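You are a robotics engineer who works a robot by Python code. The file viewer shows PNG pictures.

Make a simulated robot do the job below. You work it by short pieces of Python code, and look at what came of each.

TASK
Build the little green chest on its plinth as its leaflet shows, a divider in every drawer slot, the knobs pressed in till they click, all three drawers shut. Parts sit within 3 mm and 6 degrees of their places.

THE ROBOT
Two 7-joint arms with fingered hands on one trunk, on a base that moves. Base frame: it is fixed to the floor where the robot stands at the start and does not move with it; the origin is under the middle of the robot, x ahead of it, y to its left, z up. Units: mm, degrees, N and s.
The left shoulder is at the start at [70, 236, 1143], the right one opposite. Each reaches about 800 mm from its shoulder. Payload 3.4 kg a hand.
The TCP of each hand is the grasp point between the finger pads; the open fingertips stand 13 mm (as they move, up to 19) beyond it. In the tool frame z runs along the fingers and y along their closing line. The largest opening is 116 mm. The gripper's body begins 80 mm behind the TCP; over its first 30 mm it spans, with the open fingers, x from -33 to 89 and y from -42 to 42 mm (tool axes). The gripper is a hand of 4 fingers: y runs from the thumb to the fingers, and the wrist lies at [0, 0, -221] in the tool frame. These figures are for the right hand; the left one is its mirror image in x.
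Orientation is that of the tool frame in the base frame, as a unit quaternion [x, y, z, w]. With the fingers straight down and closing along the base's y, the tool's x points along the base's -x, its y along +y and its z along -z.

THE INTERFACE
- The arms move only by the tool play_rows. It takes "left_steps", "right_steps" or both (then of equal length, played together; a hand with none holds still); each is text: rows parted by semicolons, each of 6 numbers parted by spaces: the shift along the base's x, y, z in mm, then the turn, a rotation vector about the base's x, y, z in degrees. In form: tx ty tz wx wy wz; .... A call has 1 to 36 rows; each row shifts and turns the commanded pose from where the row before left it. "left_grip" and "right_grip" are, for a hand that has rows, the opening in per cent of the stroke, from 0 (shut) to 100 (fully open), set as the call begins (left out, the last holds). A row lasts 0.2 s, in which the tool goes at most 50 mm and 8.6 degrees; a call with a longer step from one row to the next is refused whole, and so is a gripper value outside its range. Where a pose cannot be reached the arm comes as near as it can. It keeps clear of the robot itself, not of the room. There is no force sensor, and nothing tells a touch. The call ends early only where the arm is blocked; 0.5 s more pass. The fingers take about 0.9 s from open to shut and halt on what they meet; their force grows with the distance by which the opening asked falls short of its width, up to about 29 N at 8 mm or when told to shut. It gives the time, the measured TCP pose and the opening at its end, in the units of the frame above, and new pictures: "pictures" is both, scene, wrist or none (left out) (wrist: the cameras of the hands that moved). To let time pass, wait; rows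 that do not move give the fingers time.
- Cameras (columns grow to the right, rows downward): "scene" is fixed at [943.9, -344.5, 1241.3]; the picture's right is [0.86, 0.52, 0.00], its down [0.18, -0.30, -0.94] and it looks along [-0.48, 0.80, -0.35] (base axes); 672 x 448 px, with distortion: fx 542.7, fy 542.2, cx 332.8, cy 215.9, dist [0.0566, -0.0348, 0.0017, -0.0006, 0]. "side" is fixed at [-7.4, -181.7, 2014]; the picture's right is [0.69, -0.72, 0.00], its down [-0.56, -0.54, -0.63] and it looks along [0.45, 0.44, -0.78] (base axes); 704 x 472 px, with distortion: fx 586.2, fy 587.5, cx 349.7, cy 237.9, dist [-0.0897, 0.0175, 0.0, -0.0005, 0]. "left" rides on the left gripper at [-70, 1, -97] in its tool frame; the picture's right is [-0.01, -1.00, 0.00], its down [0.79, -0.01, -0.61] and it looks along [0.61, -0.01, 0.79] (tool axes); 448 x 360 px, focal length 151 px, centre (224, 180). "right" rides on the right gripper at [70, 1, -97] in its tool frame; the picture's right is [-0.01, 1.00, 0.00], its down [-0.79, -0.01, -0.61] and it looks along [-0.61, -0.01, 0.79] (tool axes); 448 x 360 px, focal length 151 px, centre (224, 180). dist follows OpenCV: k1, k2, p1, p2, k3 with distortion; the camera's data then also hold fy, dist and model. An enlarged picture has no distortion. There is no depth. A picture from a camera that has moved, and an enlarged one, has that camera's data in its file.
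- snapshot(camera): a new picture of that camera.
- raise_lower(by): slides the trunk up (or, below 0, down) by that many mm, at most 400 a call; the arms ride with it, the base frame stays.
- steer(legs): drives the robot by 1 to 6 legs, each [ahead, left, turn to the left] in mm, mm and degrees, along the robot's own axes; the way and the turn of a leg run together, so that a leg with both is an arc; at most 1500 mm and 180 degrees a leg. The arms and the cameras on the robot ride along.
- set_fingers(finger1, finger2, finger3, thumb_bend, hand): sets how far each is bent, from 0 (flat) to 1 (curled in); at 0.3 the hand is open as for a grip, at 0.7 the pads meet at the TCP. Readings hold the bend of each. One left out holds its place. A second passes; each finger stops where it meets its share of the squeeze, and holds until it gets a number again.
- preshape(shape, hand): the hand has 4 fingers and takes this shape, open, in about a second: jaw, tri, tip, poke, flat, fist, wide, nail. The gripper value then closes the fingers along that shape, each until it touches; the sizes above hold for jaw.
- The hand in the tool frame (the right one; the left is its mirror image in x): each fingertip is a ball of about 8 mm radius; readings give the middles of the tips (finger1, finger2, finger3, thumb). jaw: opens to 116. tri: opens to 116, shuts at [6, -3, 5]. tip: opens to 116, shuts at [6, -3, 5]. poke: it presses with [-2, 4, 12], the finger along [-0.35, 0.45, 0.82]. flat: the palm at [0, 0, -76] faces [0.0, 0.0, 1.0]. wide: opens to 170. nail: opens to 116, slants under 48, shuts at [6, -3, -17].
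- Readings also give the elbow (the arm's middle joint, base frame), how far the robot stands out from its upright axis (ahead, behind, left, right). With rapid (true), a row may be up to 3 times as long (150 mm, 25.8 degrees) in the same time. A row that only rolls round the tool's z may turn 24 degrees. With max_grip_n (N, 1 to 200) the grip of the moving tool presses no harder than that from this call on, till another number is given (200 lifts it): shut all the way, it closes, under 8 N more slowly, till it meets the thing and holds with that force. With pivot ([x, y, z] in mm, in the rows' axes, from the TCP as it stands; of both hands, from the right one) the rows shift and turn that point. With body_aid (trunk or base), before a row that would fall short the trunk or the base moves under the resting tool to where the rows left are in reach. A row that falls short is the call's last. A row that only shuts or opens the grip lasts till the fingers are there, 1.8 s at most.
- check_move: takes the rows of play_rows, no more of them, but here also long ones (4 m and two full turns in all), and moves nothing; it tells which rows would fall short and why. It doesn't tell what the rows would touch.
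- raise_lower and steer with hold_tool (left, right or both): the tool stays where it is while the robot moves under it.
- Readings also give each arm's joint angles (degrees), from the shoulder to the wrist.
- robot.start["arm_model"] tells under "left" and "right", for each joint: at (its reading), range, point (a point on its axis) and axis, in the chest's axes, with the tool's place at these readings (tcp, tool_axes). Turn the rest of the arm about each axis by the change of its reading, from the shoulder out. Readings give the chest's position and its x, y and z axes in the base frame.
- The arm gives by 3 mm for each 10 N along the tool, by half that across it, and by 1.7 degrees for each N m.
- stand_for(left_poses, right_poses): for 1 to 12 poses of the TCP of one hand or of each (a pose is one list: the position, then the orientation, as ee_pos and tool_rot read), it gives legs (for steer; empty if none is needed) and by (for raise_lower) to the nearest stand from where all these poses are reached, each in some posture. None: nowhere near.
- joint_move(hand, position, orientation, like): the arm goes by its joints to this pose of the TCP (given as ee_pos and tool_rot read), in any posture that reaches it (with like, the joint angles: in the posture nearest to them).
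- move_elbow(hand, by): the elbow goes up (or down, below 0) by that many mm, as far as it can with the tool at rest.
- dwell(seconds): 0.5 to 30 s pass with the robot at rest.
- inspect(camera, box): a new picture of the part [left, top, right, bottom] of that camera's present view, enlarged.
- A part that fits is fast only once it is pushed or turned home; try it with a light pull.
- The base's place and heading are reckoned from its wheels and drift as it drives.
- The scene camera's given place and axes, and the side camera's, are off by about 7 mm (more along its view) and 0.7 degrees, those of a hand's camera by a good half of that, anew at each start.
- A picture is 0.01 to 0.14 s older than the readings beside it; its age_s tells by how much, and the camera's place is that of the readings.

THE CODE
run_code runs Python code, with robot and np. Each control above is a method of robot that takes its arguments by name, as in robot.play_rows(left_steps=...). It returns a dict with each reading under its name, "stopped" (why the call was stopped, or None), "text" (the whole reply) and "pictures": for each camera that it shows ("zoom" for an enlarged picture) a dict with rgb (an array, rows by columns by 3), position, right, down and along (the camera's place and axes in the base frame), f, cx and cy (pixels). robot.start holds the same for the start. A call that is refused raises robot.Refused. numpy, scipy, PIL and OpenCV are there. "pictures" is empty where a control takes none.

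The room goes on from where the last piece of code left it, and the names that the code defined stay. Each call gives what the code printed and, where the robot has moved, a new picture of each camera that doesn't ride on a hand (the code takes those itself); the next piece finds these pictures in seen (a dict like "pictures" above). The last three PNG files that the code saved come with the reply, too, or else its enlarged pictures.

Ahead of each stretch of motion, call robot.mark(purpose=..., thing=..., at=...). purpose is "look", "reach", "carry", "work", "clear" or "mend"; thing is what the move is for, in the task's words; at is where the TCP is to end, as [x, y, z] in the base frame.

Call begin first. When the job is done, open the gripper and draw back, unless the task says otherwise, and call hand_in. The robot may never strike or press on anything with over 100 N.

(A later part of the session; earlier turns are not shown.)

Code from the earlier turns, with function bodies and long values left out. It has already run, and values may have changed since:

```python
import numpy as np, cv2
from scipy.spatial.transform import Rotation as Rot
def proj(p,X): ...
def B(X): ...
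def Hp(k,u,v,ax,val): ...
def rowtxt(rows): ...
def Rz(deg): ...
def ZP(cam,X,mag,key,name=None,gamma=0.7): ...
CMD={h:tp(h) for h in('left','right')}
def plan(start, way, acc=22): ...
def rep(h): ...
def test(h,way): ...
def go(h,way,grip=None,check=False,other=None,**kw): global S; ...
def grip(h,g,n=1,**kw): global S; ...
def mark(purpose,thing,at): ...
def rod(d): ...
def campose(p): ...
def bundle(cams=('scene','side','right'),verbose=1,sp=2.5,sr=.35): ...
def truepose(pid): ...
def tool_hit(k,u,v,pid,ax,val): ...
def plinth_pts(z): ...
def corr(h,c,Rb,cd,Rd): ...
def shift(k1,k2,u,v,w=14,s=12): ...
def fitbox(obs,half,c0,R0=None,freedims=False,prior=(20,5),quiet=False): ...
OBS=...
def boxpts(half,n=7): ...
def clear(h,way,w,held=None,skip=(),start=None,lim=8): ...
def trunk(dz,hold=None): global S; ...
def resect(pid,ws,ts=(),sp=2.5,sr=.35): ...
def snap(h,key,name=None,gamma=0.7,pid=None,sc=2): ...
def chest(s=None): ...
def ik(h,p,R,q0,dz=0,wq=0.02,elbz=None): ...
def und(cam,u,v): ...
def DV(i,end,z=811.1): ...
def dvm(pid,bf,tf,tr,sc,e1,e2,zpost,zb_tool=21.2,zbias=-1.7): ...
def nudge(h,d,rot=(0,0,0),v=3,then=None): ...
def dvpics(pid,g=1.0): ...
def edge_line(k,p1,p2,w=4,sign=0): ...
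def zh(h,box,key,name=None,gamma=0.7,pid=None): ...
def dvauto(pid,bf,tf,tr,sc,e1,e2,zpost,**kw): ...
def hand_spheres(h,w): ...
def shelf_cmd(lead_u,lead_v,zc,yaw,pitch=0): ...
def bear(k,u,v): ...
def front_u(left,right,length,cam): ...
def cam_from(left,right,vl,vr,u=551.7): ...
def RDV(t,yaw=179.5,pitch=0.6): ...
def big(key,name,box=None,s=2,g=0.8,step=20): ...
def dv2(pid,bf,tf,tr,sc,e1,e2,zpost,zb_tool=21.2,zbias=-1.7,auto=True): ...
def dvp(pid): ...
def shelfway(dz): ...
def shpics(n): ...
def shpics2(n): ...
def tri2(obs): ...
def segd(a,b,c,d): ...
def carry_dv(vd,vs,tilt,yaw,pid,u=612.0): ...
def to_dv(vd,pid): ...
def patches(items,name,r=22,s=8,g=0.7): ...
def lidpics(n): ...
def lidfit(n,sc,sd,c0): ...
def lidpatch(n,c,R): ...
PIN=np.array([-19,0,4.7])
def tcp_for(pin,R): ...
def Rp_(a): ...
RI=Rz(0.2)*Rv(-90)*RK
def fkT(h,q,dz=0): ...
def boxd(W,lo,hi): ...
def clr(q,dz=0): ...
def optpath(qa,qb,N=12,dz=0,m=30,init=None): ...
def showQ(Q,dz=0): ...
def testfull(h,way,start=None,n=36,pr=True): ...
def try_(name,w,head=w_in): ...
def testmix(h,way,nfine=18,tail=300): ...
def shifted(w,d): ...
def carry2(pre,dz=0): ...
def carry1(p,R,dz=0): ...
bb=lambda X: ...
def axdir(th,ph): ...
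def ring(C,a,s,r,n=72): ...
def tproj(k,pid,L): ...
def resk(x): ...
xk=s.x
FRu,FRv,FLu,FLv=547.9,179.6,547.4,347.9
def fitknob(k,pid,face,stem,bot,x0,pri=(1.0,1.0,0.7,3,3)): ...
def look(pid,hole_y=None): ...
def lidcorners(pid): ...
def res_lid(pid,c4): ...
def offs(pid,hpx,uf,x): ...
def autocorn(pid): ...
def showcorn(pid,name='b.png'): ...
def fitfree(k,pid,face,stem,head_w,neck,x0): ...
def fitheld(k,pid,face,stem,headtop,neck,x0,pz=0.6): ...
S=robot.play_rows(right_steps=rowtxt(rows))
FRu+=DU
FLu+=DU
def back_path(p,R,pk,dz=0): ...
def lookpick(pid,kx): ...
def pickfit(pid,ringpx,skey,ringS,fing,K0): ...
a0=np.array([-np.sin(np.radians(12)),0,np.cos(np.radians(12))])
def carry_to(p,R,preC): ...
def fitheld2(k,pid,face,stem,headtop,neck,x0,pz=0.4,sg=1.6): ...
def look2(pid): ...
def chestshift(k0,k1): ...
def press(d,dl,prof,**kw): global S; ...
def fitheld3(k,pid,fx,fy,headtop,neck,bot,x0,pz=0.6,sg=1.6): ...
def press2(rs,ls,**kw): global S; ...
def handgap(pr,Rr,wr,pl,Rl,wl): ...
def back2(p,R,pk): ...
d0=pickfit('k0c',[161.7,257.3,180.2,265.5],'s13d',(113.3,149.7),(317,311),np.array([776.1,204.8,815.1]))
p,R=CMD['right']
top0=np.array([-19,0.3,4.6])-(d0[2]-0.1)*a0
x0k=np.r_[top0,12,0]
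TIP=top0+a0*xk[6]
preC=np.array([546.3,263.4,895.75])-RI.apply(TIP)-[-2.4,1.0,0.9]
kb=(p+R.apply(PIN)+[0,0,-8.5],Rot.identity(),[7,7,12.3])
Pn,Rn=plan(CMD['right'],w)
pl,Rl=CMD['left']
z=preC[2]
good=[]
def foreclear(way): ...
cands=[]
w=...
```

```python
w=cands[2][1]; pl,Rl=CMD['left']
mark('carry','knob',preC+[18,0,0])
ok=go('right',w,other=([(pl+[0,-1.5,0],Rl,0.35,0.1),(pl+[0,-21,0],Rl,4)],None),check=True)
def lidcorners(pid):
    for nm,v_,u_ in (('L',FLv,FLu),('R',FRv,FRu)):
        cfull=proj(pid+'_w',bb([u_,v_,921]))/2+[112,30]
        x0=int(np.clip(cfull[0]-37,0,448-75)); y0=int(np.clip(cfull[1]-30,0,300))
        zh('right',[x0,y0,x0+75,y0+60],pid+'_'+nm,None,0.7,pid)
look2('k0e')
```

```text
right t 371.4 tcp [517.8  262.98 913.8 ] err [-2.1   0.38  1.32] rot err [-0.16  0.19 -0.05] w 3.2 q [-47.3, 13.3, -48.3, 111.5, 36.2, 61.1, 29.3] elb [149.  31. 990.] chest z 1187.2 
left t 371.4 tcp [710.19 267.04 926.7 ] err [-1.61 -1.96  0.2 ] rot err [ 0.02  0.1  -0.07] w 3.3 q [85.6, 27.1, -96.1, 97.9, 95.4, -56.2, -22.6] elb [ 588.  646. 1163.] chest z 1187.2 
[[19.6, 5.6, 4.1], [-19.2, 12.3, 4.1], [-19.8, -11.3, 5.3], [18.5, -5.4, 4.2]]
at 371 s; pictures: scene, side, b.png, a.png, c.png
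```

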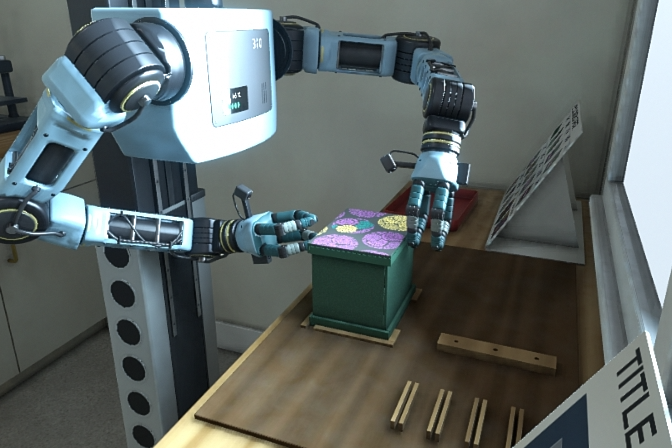

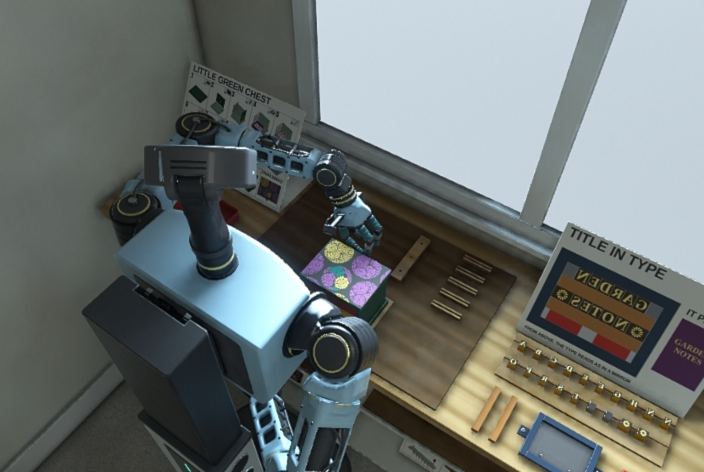

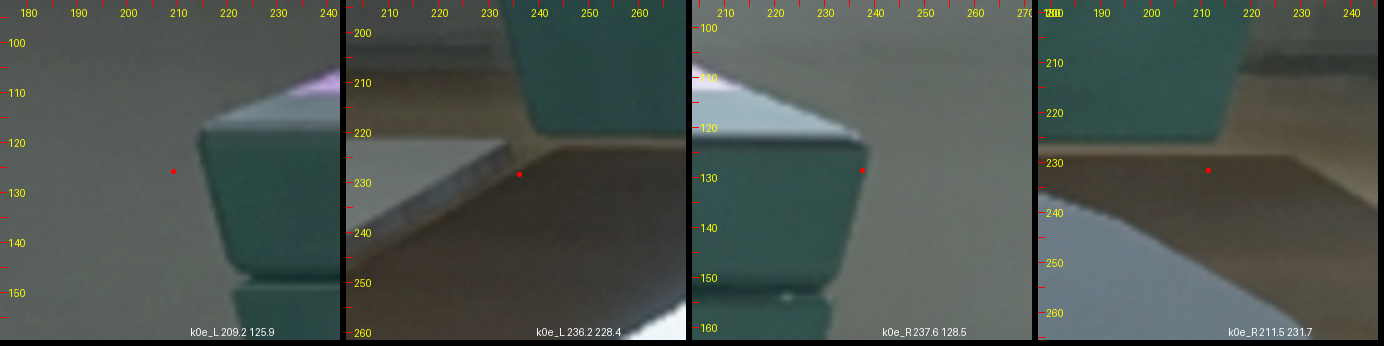

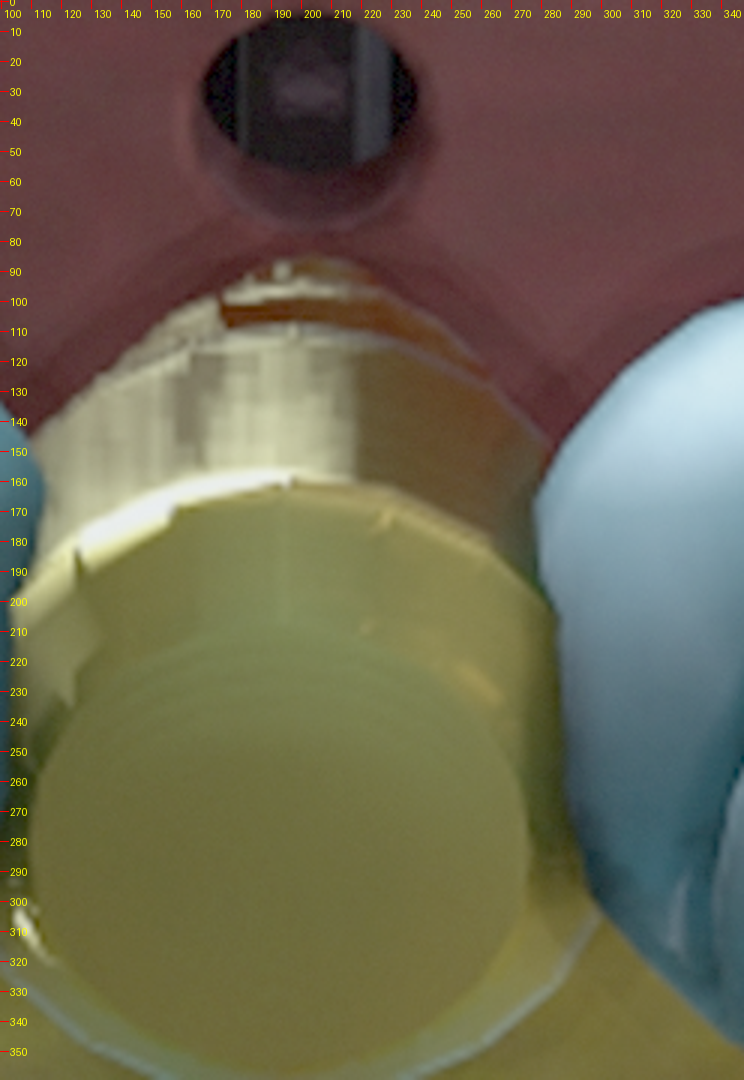

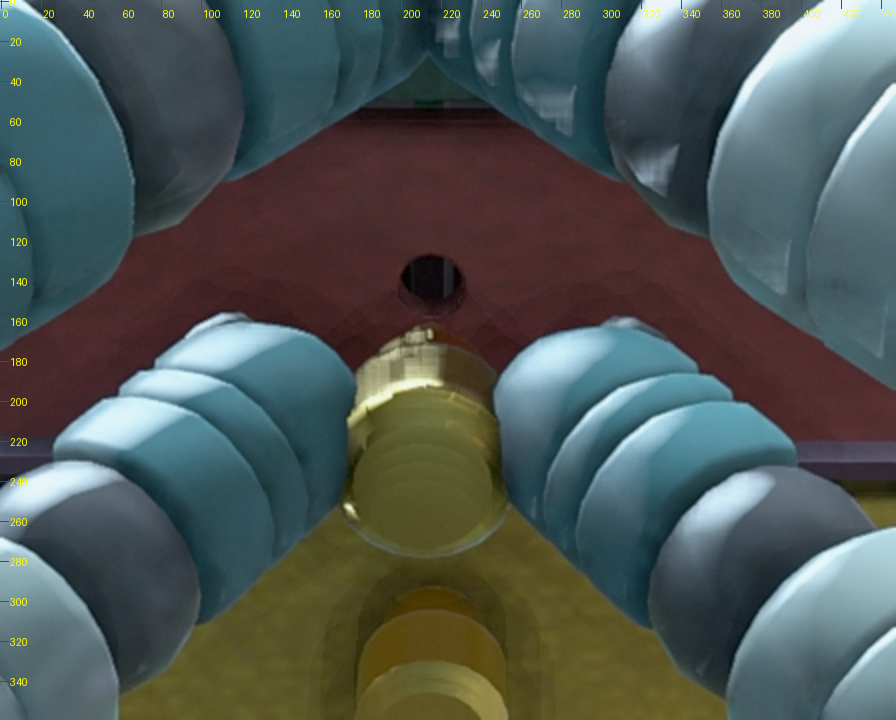

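```python
res_lid('k0e',[(213.3,117),(239.7,221),(239.5,122),(213.5,226)])
x0=x0k.copy(); x0[2]-=0.6
x0e,C0,a0_=fitheld2('k0e_z','k0e',[105.5,272.5,208.5,358],(199,85.5),160,(196,94),x0,pz=0.5)
for uf in (551.8,552.8,553.8): 
    h_=Hp('k0e_z',199.5,39.8,0,uf); print(uf,'hole',h_,'to hole',h_-(C0+a0_*xk[6]),'edges',Hp('k0e_h',215,60,0,uf)[2],Hp('k0e_h',430,219.3,0,uf)[2],Hp('k0e_h',10,219.5,0,uf)[2])
big('k0e_w','a.png',None,2,0.7,20)
ZP('scene',bb([685,255,925]),6.0,'Lb2_s'); big('Lb2_s','b.png',(220,120,460,320),4,0.8,10); print(shift('Lb1_s','Lb2_s',347,252),shift('Lb1_s','Lb2_s',270,240))
```

```text
k0e [-0.73  0.42 -0.98 -0.1  -0.04  0.04] [[-0.1, 0.7], [0.0, -0.5], [0.2, 0.3], [-0.1, -0.4]]
knob [-19.82  -0.32  -0.47  13.47   0.35] [ 0.1 -0.1  0.1 -1.1 -0.1  0.4  1.2 -0.4  0.1 -0.7]
top [520.68 263.63 893.32] axis [ 1.   -0.   -0.03] pitch -1.6 tip [545.24 263.56 892.63] shoulder [537.87 263.58 892.84]
s 4.55 pin off [0.05 0.04 1.93] true-CMD [-2.83  0.8   0.34]
551.8 hole [551.8  263.66 895.7 ] to hole [6.56 0.1  3.07] edges 910.5722929832984 881.0265422400721 880.3401355844513
552.8 hole [552.8  263.68 895.27] to hole [7.56 0.12 2.64] edges 910.24445181595 880.4935026575616 879.8023288339269
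553.8 hole [553.8  263.7  894.84] to hole [8.56 0.14 2.21] edges 909.9166106486015 879.9604630750512 879.2645220834027
(array([ 5.48, -6.28]), np.float32(0.9381558)) (array([9.33, 0.86]), np.float32(0.8880876))
at 371 s; pictures: a.png, b.png
```

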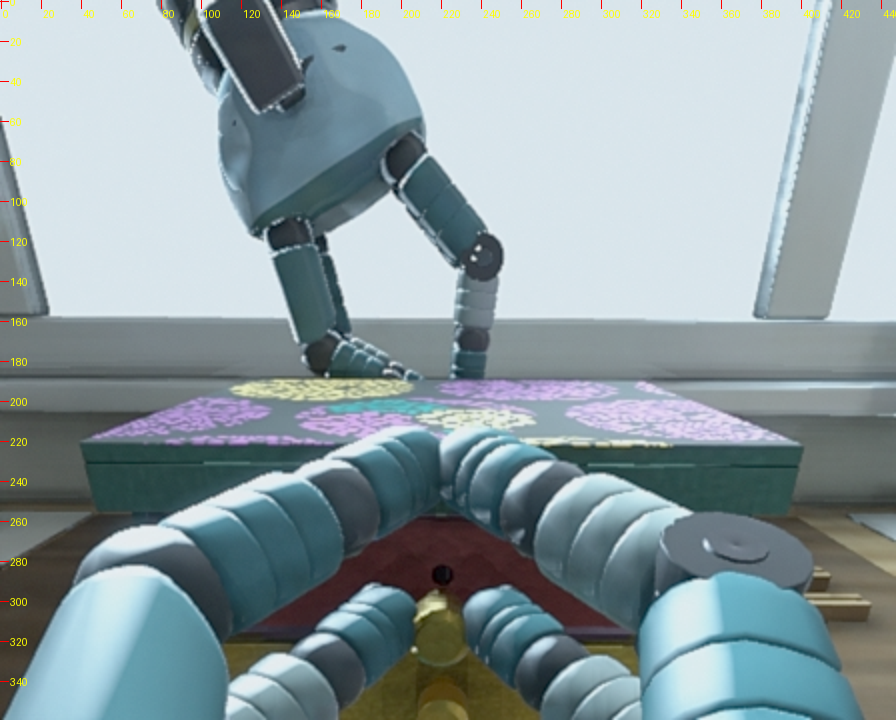

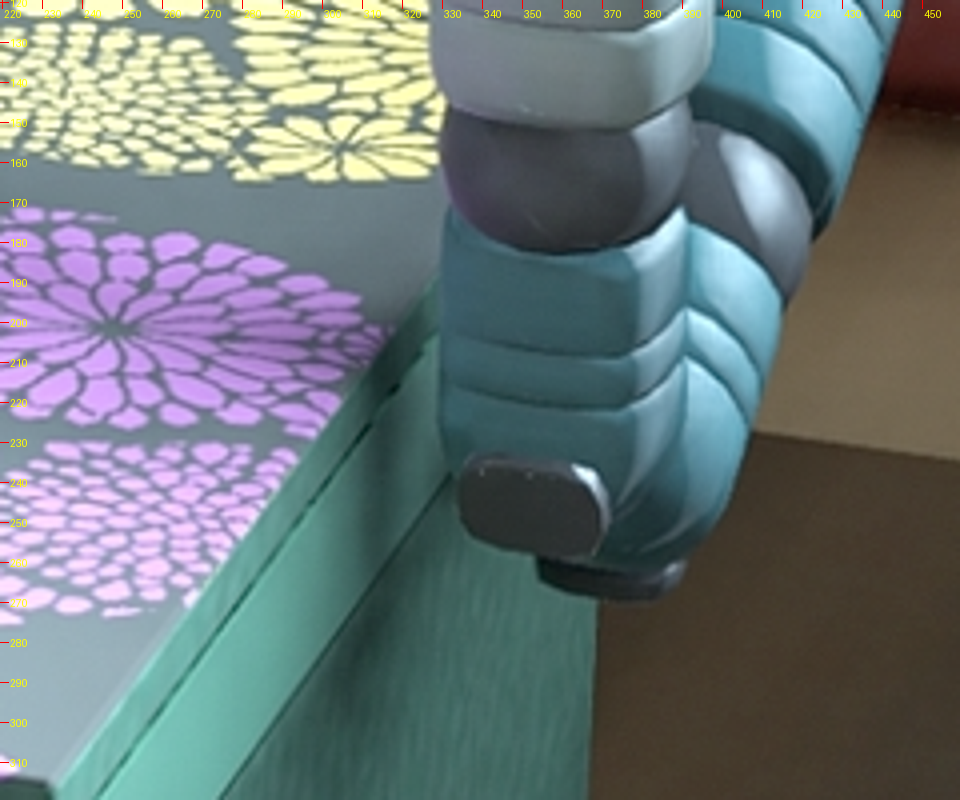

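```python
p,R=CMD['right']; pl,Rl=CMD['left']; d=np.array([6.7,0.1,2.7])
ok=go('right',[(p+d*[0.5,1,1],R,4,1),(p+d,R,2.5)],other=([(pl+[-3.0,0,0],Rl,2)],None))
look2('k0f'); ZP('scene',bb([612,200,860]),3.0,'k0f_s'); chestshift('k1j_s','k0f_s')
```

```text
right t 372.4 tcp [524.68 261.65 916.3 ] err [-1.92 -1.05  1.12] rot err [-0.17  0.12 -0.06] w 3.2 q [-47.0, 13.1, -47.9, 112.3, 36.6, 60.0, 28.9] elb [147.  32. 988.] chest z 1187.2 
left t 372.4 tcp [708.87 267.05 927.7 ] err [ 0.07 -1.95  1.2 ] rot err [ 0.02  0.1  -0.07] w 5.1 q [85.7, 27.3, -96.1, 98.7, 95.2, -56.2, -22.0] elb [ 585.  648. 1166.] chest z 1187.2 
[[19.6, 5.6, 4.1], [-19.2, 12.3, 4.1], [-19.8, -11.3, 5.3], [18.5, -5.4, 4.2]]
du,dz  lidF lidB plB plF stop [[0.5, 6.4], [-0.1, -0.0], [-0.0, 0.0], [0.0, -0.0], [-0.0, -0.0]]
at 372 s; pictures: scene, side, b.png, a.png, c.png
```

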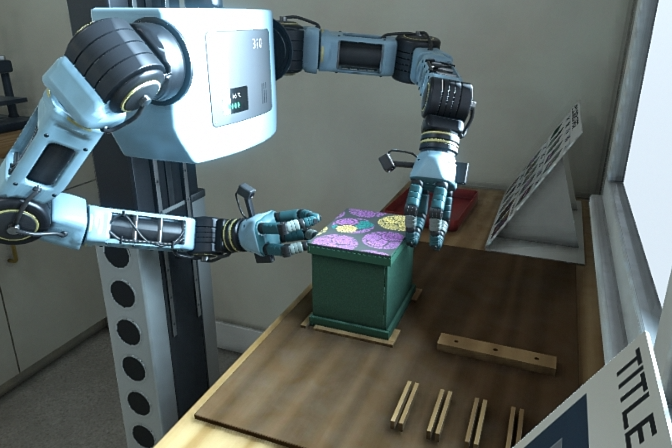

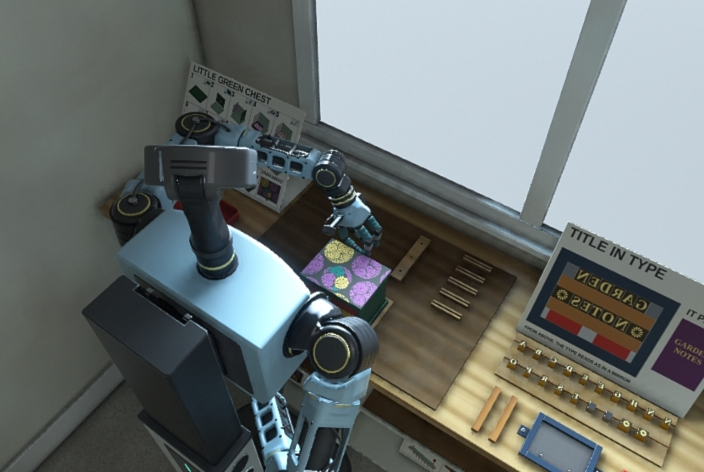

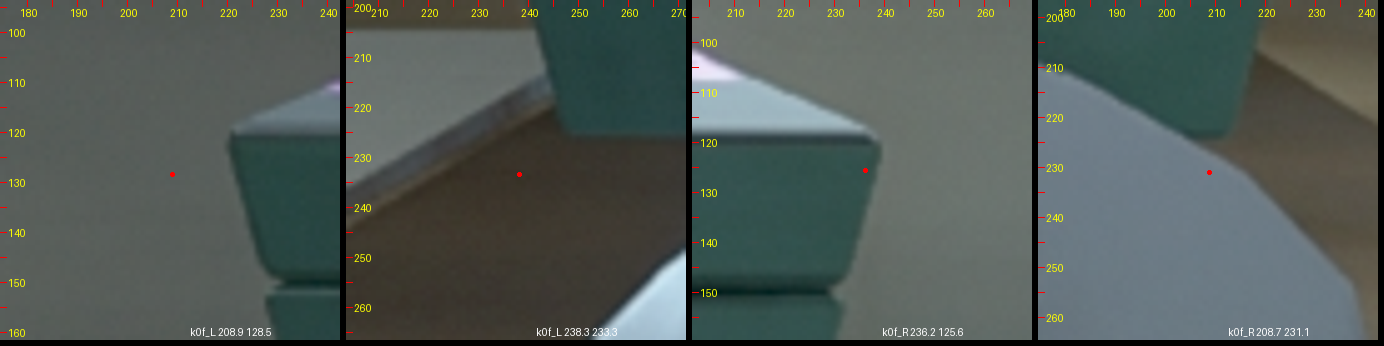

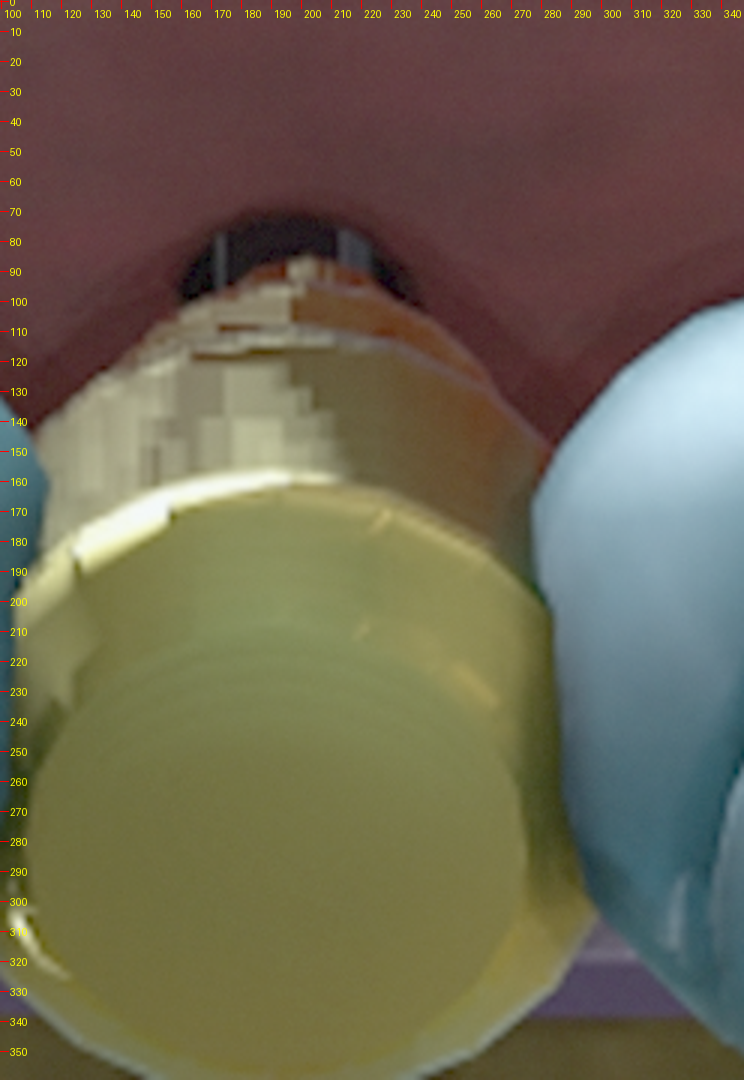

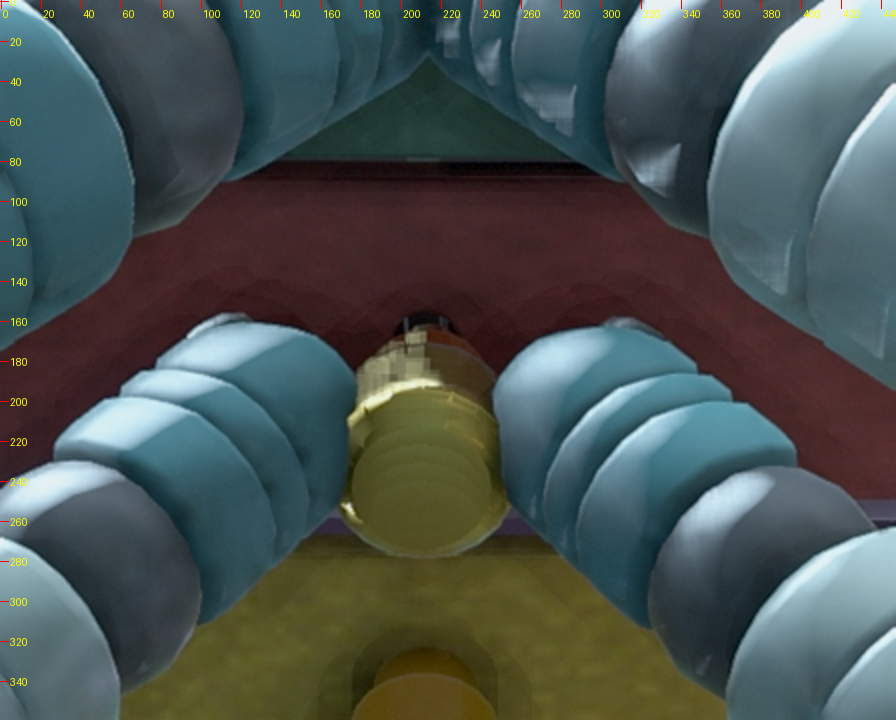

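```python
p,R=CMD['right']; d=np.array([6.3,0.1,0.1])
mark('work','knob',p+[14,0,0])
ok=go('right',[(p+d,R,2.0)])
look2('k0g'); ZP('scene',bb([612,200,860]),3.0,'k0g_s'); chestshift('k0f_s','k0g_s')
```

```text
right t 373.7 tcp [530.3  263.77 915.6 ] err [-2.61  0.97  0.32] rot err [-0.14  0.28 -0.22] w 3.2 q [-46.3, 12.5, -47.4, 112.3, 37.1, 58.9, 28.7] elb [152.  33. 982.] chest z 1187.2 
[[19.6, 5.6, 4.1], [-19.2, 12.3, 4.1], [-19.8, -11.3, 5.3], [18.5, -5.4, 4.2]]
du,dz  lidF lidB plB plF stop [[6.1, -0.1], [0.4, -0.0], [0.0, -0.0], [0.0, 0.0], [-0.0, -0.0]]
at 374 s; pictures: scene, side, b.png, a.png, c.png
```

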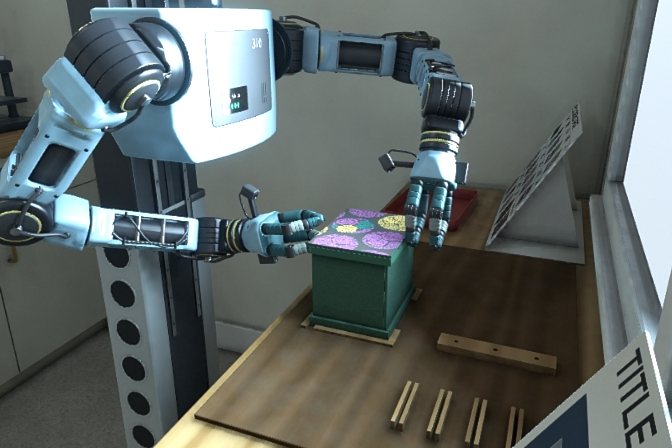

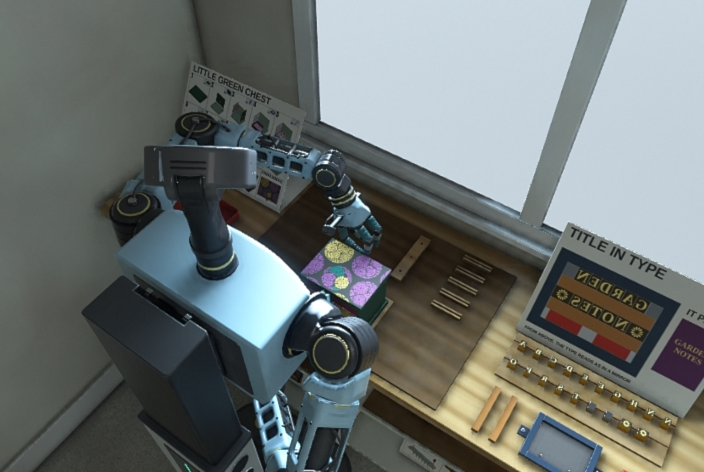

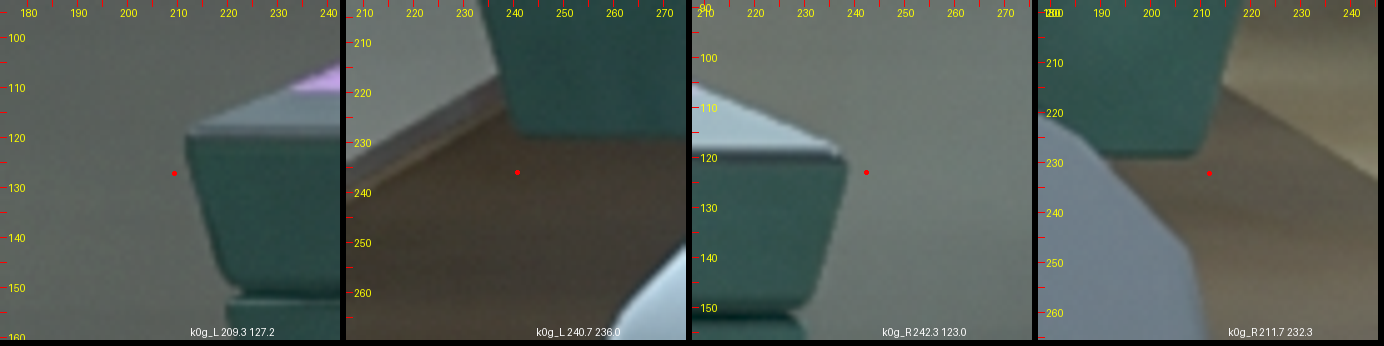

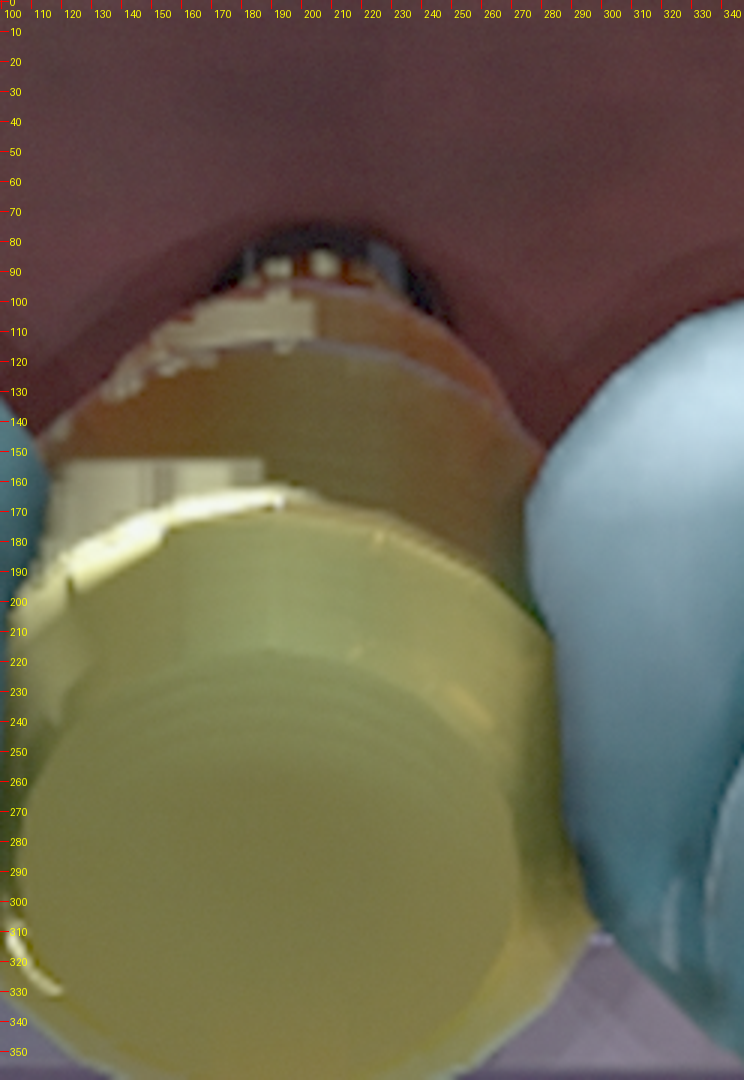

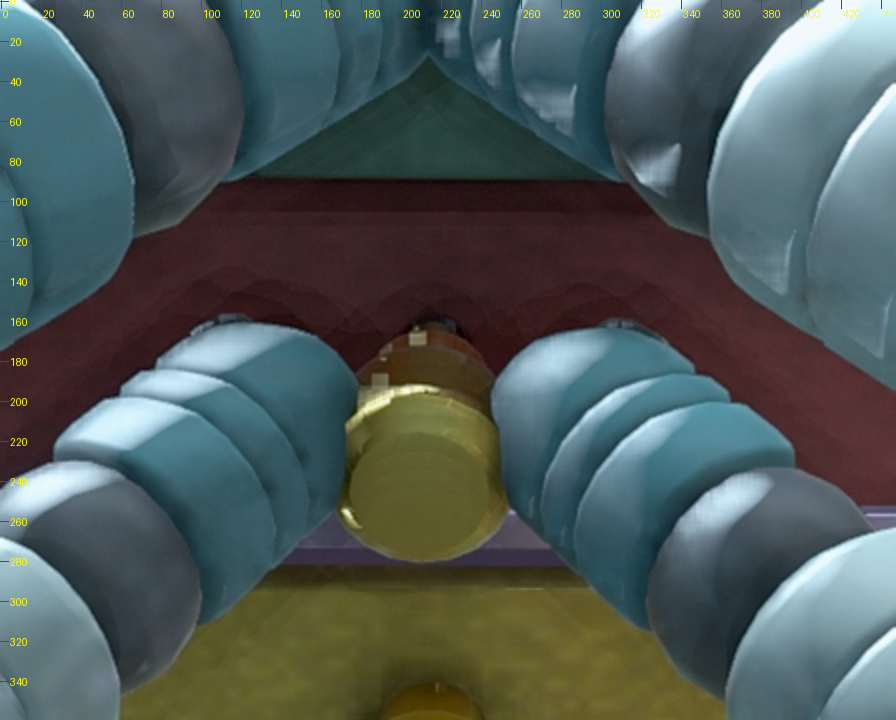

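```python
res_lid('k0g',[(210.7,118.5),(240,229),(239.3,119.5),(209.3,229.3)])
x0=x0e.copy(); x0[2]-=0.3
x0g,C0,a0_=fitheld2('k0g_z','k0g',[102,269,215,364],(203,82),166.5,(198.5,92.5),x0,pz=0.5)
for uf in (556.5,557.5): 
    h_=Hp('k0g_z',206,73.5,0,uf)-[0,0,2.92]; print(uf,'hole',h_,'to hole',h_-(C0+a0_*xk[6]),'edges',Hp('k0g_h',430,251.7,0,uf)[2],Hp('k0g_h',10,251,0,uf)[2])
print('shelf2 edge',Hp('k0g_h',280,256.5,2,880.2),Hp('k0g_h',280,273,2,877.0))
```

```text
k0g [-0.67 -0.14 -0.69 -0.23 -0.14  0.02] [[-0.8, 0.7], [0.7, -0.6], [0.4, 0.3], [-0.3, -0.4]]
knob [-19.69  -0.51  -1.18  11.96   1.52] [-0.1  0.2  0.4 -1.5  0.   0.4  1.1 -0.1 -0.  -0.8]
top [532.52 264.01 895.4 ] axis [ 1.   -0.03 -0.  ] pitch -0.1 tip [557.09 263.36 895.36] shoulder [549.71 263.56 895.37]
s 5.31 pin off [0.01 0.15 1.83] true-CMD [-3.28  0.83 -0.37]
556.5 hole [556.5  263.16 895.76] to hole [-0.59 -0.2   0.4 ] edges 880.9883183402012 880.4728945696248
557.5 hole [557.5  263.18 895.31] to hole [ 0.41 -0.19 -0.05] edges 880.4091480241976 879.8899387612335
shelf2 edge [555.81 252.18 880.2 ] [555.62 252.09 877.  ]
at 374 s; pictures: none, as the robot has not moved
```

```python
press([17.0,-0.7,2.0],-4.9,[0.06,.24,.25,.25,.2],max_grip_n=200)
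look2('k0h'); ZP('scene',bb([612,200,860]),3.0,'k0h_s'); chestshift('k0f_s','k0h_s')
zh('right',[224-15,174,224+11,199],'k0h_z',None,0.7,'k0h'); big('k0h_z','a.png',(100,0,348,360),3,0.5,10)
```

```text
right t 375.3 tcp [542.14 262.44 917.8 ] err [-7.77  0.34  0.52] rot err [-0.23  0.61  0.18] w 3.8 q [-45.6, 12.0, -46.6, 113.0, 38.1, 56.7, 28.1] elb [149.  35. 984.] chest z 1187.8 
left t 375.3 tcp [704.6  267.55 928.  ] err [ 0.7  -1.45  1.5 ] rot err [-0.13 -0.36 -0.07] w 5.7 q [85.7, 27.7, -96.1, 99.4, 94.7, -56.0, -21.7] elb [ 583.  650. 1166.] chest z 1187.8 
[[19.6, 5.1, 3.5], [-18.6, 10.3, 3.1], [-18.8, -10.8, 4.6], [18.7, -4.1, 3.1]]
Traceback (most recent call last):
  File "code336", line 2, in <module>
    look2('k0h'); ZP('scene',bb([612,200,860]),3.0,'k0h_s'); chestshift('k0f_s','k0h_s')
                                                             ~~~~~~~~~~^^^^^^^^^^^^^^^^^
  File "code315", line 9, in chestshift
    c_=proj(k0,bb(X)); d,q=shift(k0,k1,*c_); J=np.stack([proj(k0,bb(np.array(X)+e))-c_ for e in ([1,0,0],[0,0,1])],1); out.append(np.linalg.solve(J,d).round(1).tolist())
                           ~~~~~^^^^^^^^^^^
  File "code49", line 8, in shift
    return np.array([i-s+f(m[j,i-1],m[j,i],m[j,i+1]),j-s+f(m[j-1,i],m[j,i],m[j+1,i])]),m.max()
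                                           ~^^^^^^^
IndexError: index 25 is out of bounds for axis 1 with size 25
at 375 s; pictures: scene, side, b.png, a.png, c.png
```

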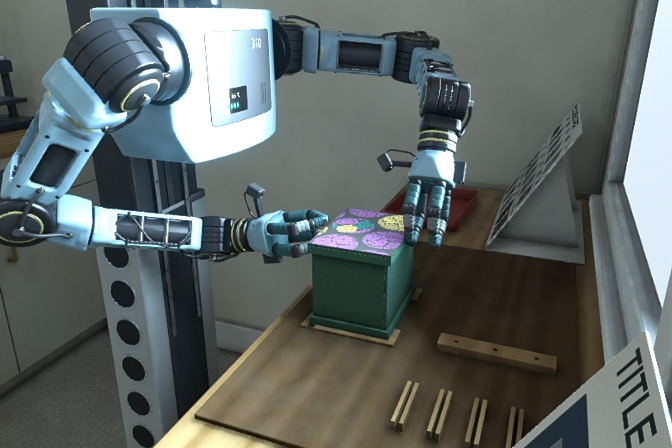

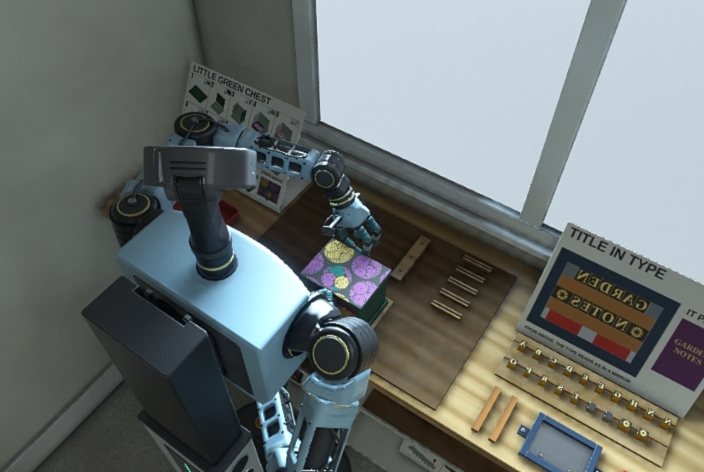

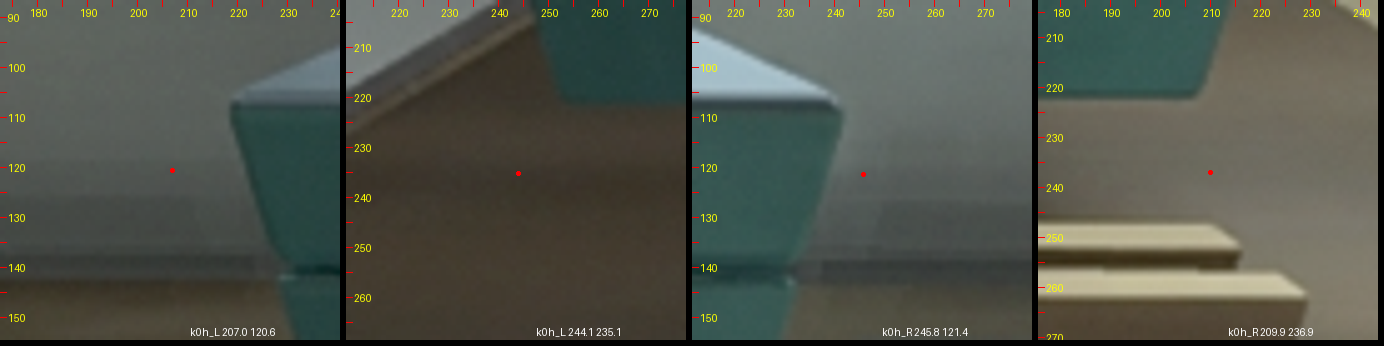

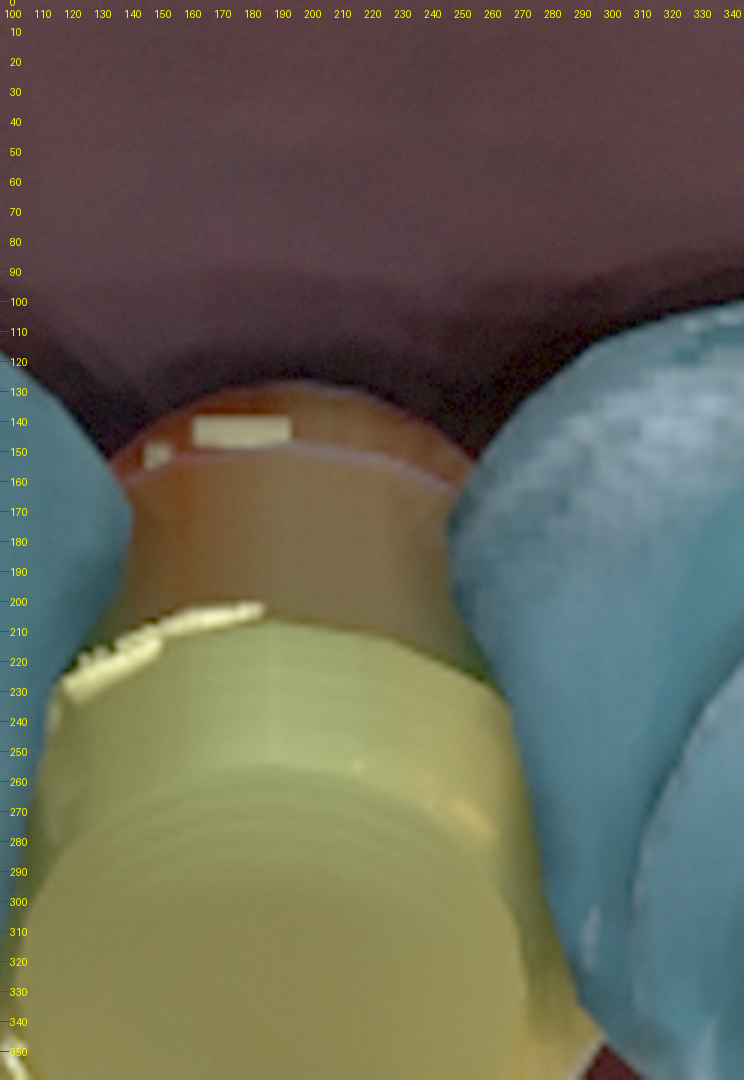

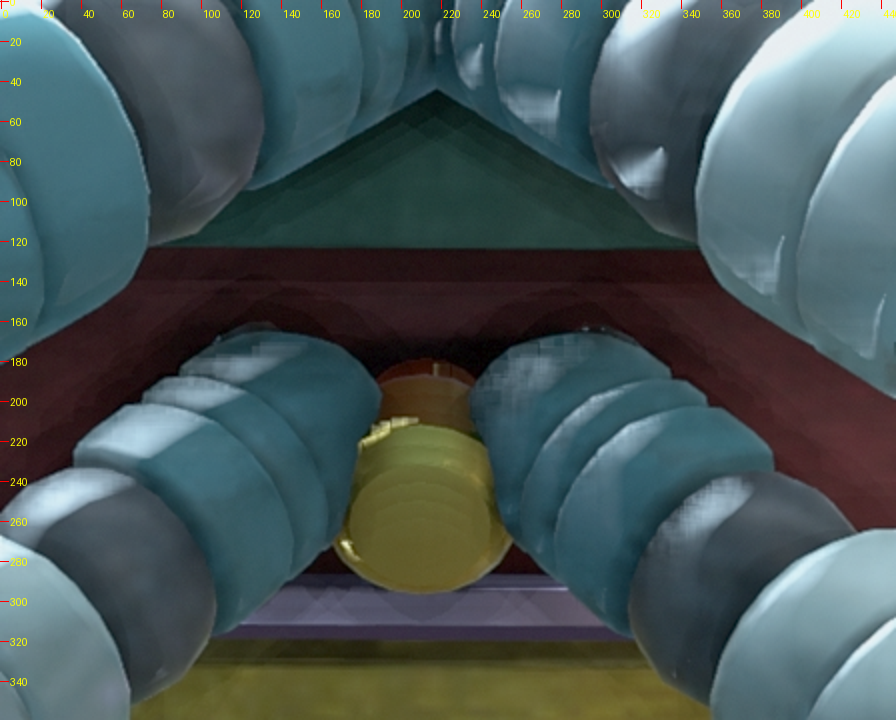

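```python
def chestshift(k0,k1):
    out=[]
    for X in ([600,179.7,921],[680,179.7,929.6],[680,179.5,803.65],[550,179.5,803.65],[692,170,790]):
        try:
            c_=proj(k0,bb(X)); d,q=shift(k0,k1,*c_); J=np.stack([proj(k0,bb(np.array(X)+e))-c_ for e in ([1,0,0],[0,0,1])],1); out.append(np.linalg.solve(J,d).round(1).tolist())
        except Exception: out.append(None)
    print('du,dz  lidMid lidB plB plF stop',out)
chestshift('k0f_s','k0h_s')
res_lid('k0h',[(217.7,106.3),(253,221.3),(242.5,107.3),(207.3,222.3)])
zh('right',[224-15,176,224+11,201],'k0h_z',None,0.7,'k0h'); big('k0h_z','a.png',(100,0,348,360),3,0.5,10)
big('k0h_h','b.png',(150,150,280,330),5,0.5,10)
```

```text
du,dz  lidMid lidB plB plF stop [[1.0, 0.2], [0.4, 0.2], [0.1, 0.0], [0.0, -0.0], [0.0, -0.0]]
k0h [-2.09  0.46 -1.33 -0.01 -0.06 -0.03] [[-0.4, 0.4], [0.4, -0.4], [0.1, -0.0], [-0.0, 0.1]]
at 375 s; pictures: a.png, b.png
```

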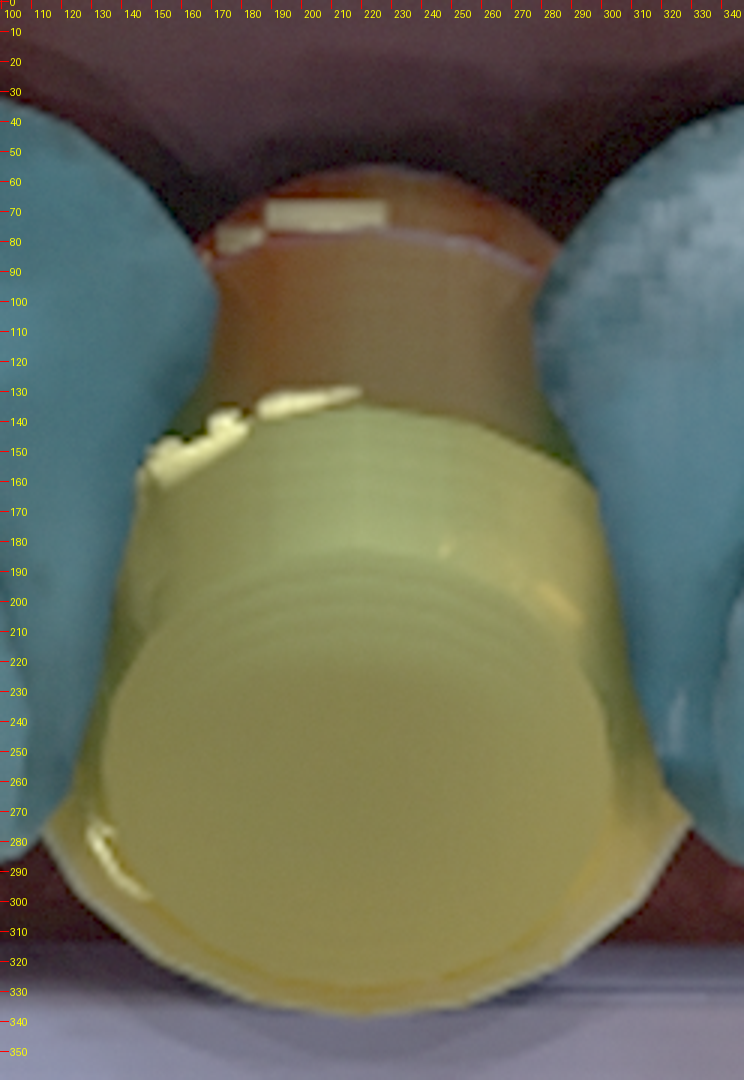

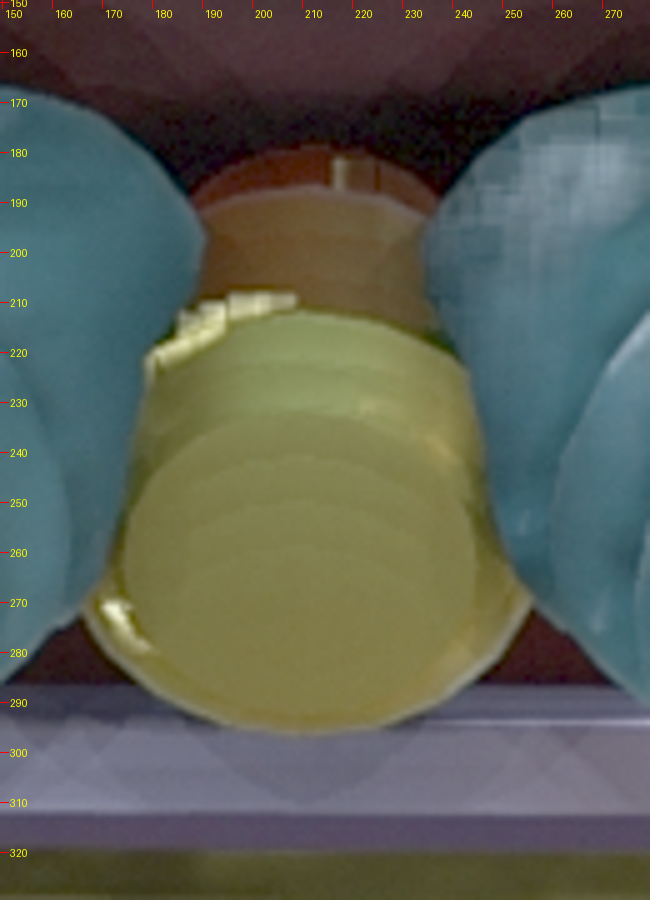

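```python
x0=x0g.copy(); x0[2]-=1.8
x0h,C0,a0_=fitheld2('k0h_z','k0h',[133.5,303,182,329],None,134.5,(222,54),x0,pz=0.8)
for uf in (557.5,558.2): print(uf,'red bottom',Hp('k0h_z',330,313.5,0,uf)[2],'neck top',Hp('k0h_z',222,54,0,uf)[2], 'neck-bottom',Hp('k0h_z',222,54,0,uf)[2]-Hp('k0h_z',330,313.5,0,uf)[2])
# same measure on the seated knobs and on the free red hole
print('yellow seated',Hp('k1h_z',214.5,77,0,557.7)[2]-Hp('k1h_z',320,342,0,557.7)[2],Hp('k1i_z',214,69,0,555.4)[2]-Hp('k1i_z',320,334,0,555.4)[2])
print('yellow 4mm out',Hp('k1g_z',211.5,67.5,0,557.4)[2]-Hp('k1g_h',220,251.9,0,557.4)[2])
print('purple seated',Hp('k2o_h',211.5,152,0,556.7)[2]-Hp('k2o_h',430,246.5,0,556.7)[2])
print('hole above bottom: red',Hp('k0e_z',199.5,39.8,0,552.7)[2]-Hp('k0e_h',215,219.4,0,552.7)[2],'yellow',Hp('k1e_z',214,19.5,0,556.3)[2]-2.92-Hp('k1e_h',220,225.2,0,556.3)[2])
```

```text
knob [-20.77  -0.24  -3.37  12.15  -0.44] [ 0.1 -0.1  0.1 -0.4  0.2  0.2 -0.  -0.5]
top [540.87 263.05 895.45] axis [ 1.    0.01 -0.01] pitch -0.7 tip [565.44 263.39 895.15] shoulder [558.06 263.29 895.24]
s 7.22 pin off [ 0.04 -0.04  3.36] true-CMD [-9.86  0.8  -0.81]
557.5 red bottom 880.8658954525802 neck top 900.5697239669311 neck-bottom 19.703828514350903
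558.2 red bottom 880.4155407086804 neck top 900.2284966907464 neck-bottom 19.812955982066
yellow seated 19.590730910954335 19.72283570270531
yellow 4mm out 17.874631709605183
purple seated 19.55977641831953
hole above bottom: red 15.11704842945062 yellow 14.937619001746498
at 375 s; pictures: none, as the robot has not moved
```

```python
def press3(rs,zs,ls,**kw):
    global S
    n=len(rs); rows=np.zeros((n,6)); rl=rows.copy()
    rows[:,:3]=B(np.array([[x,0,z] for x,z in zip(rs,zs)],float)); rl[:,:3]=B(np.array([[x,0,0.] for x in ls]))
    S=robot.play_rows(right_steps=rowtxt(rows),left_steps=rowtxt(rl),**kw)
    CMD['right']=(CMD['right'][0]+[sum(rs),0,sum(zs)],CMD['right'][1]); CMD['left']=(CMD['left'][0]+[sum(ls),0,0],CMD['left'][1]); rep('right'); rep('left')
mark('work','knob',CMD['right'][0]+[-12.5,0,-1.3])
press3([-3.5,-3.5,-3,-2.5],[-.5,-.5,-.3,0],[2.3,2.3,0.8,0],max_grip_n=10)
look2('k0i'); ZP('scene',bb([612,200,860]),3.0,'k0i_s'); chestshift('k0f_s','k0i_s')
zh('right',[224-15,176,224+11,201],'k0i_z',None,0.7,'k0i'); big('k0i_z','a.png',(100,0,348,360),3,0.5,10)
```

```text
right t 376.7 tcp [538.54 262.72 916.1 ] err [1.13 0.62 0.12] rot err [-0.19  0.04  0.11] w 2.8 q [-45.4, 12.5, -46.9, 111.9, 37.4, 58.5, 29.1] elb [154.  34. 983.] chest z 1190.9 
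left t 376.7 tcp [708.07 267.08 926.4 ] err [-1.23 -1.92 -0.1 ] rot err [ 0.13  0.1  -0.07] w 4.9 q [85.7, 27.3, -96.8, 98.7, 95.2, -55.6, -22.1] elb [ 584.  649. 1169.] chest z 1190.9 
[[19.1, 5.8, 3.6], [-18.7, 11.2, 4.0], [-18.8, -12.5, 4.4], [19.6, -5.3, 3.5]]
du,dz  lidMid lidB plB plF stop [[-0.0, 0.0], [0.0, 0.0], [0.0, 0.0], [0.0, -0.0], [0.0, 0.0]]
at 377 s; pictures: scene, side, b.png, c.png, a.png
```

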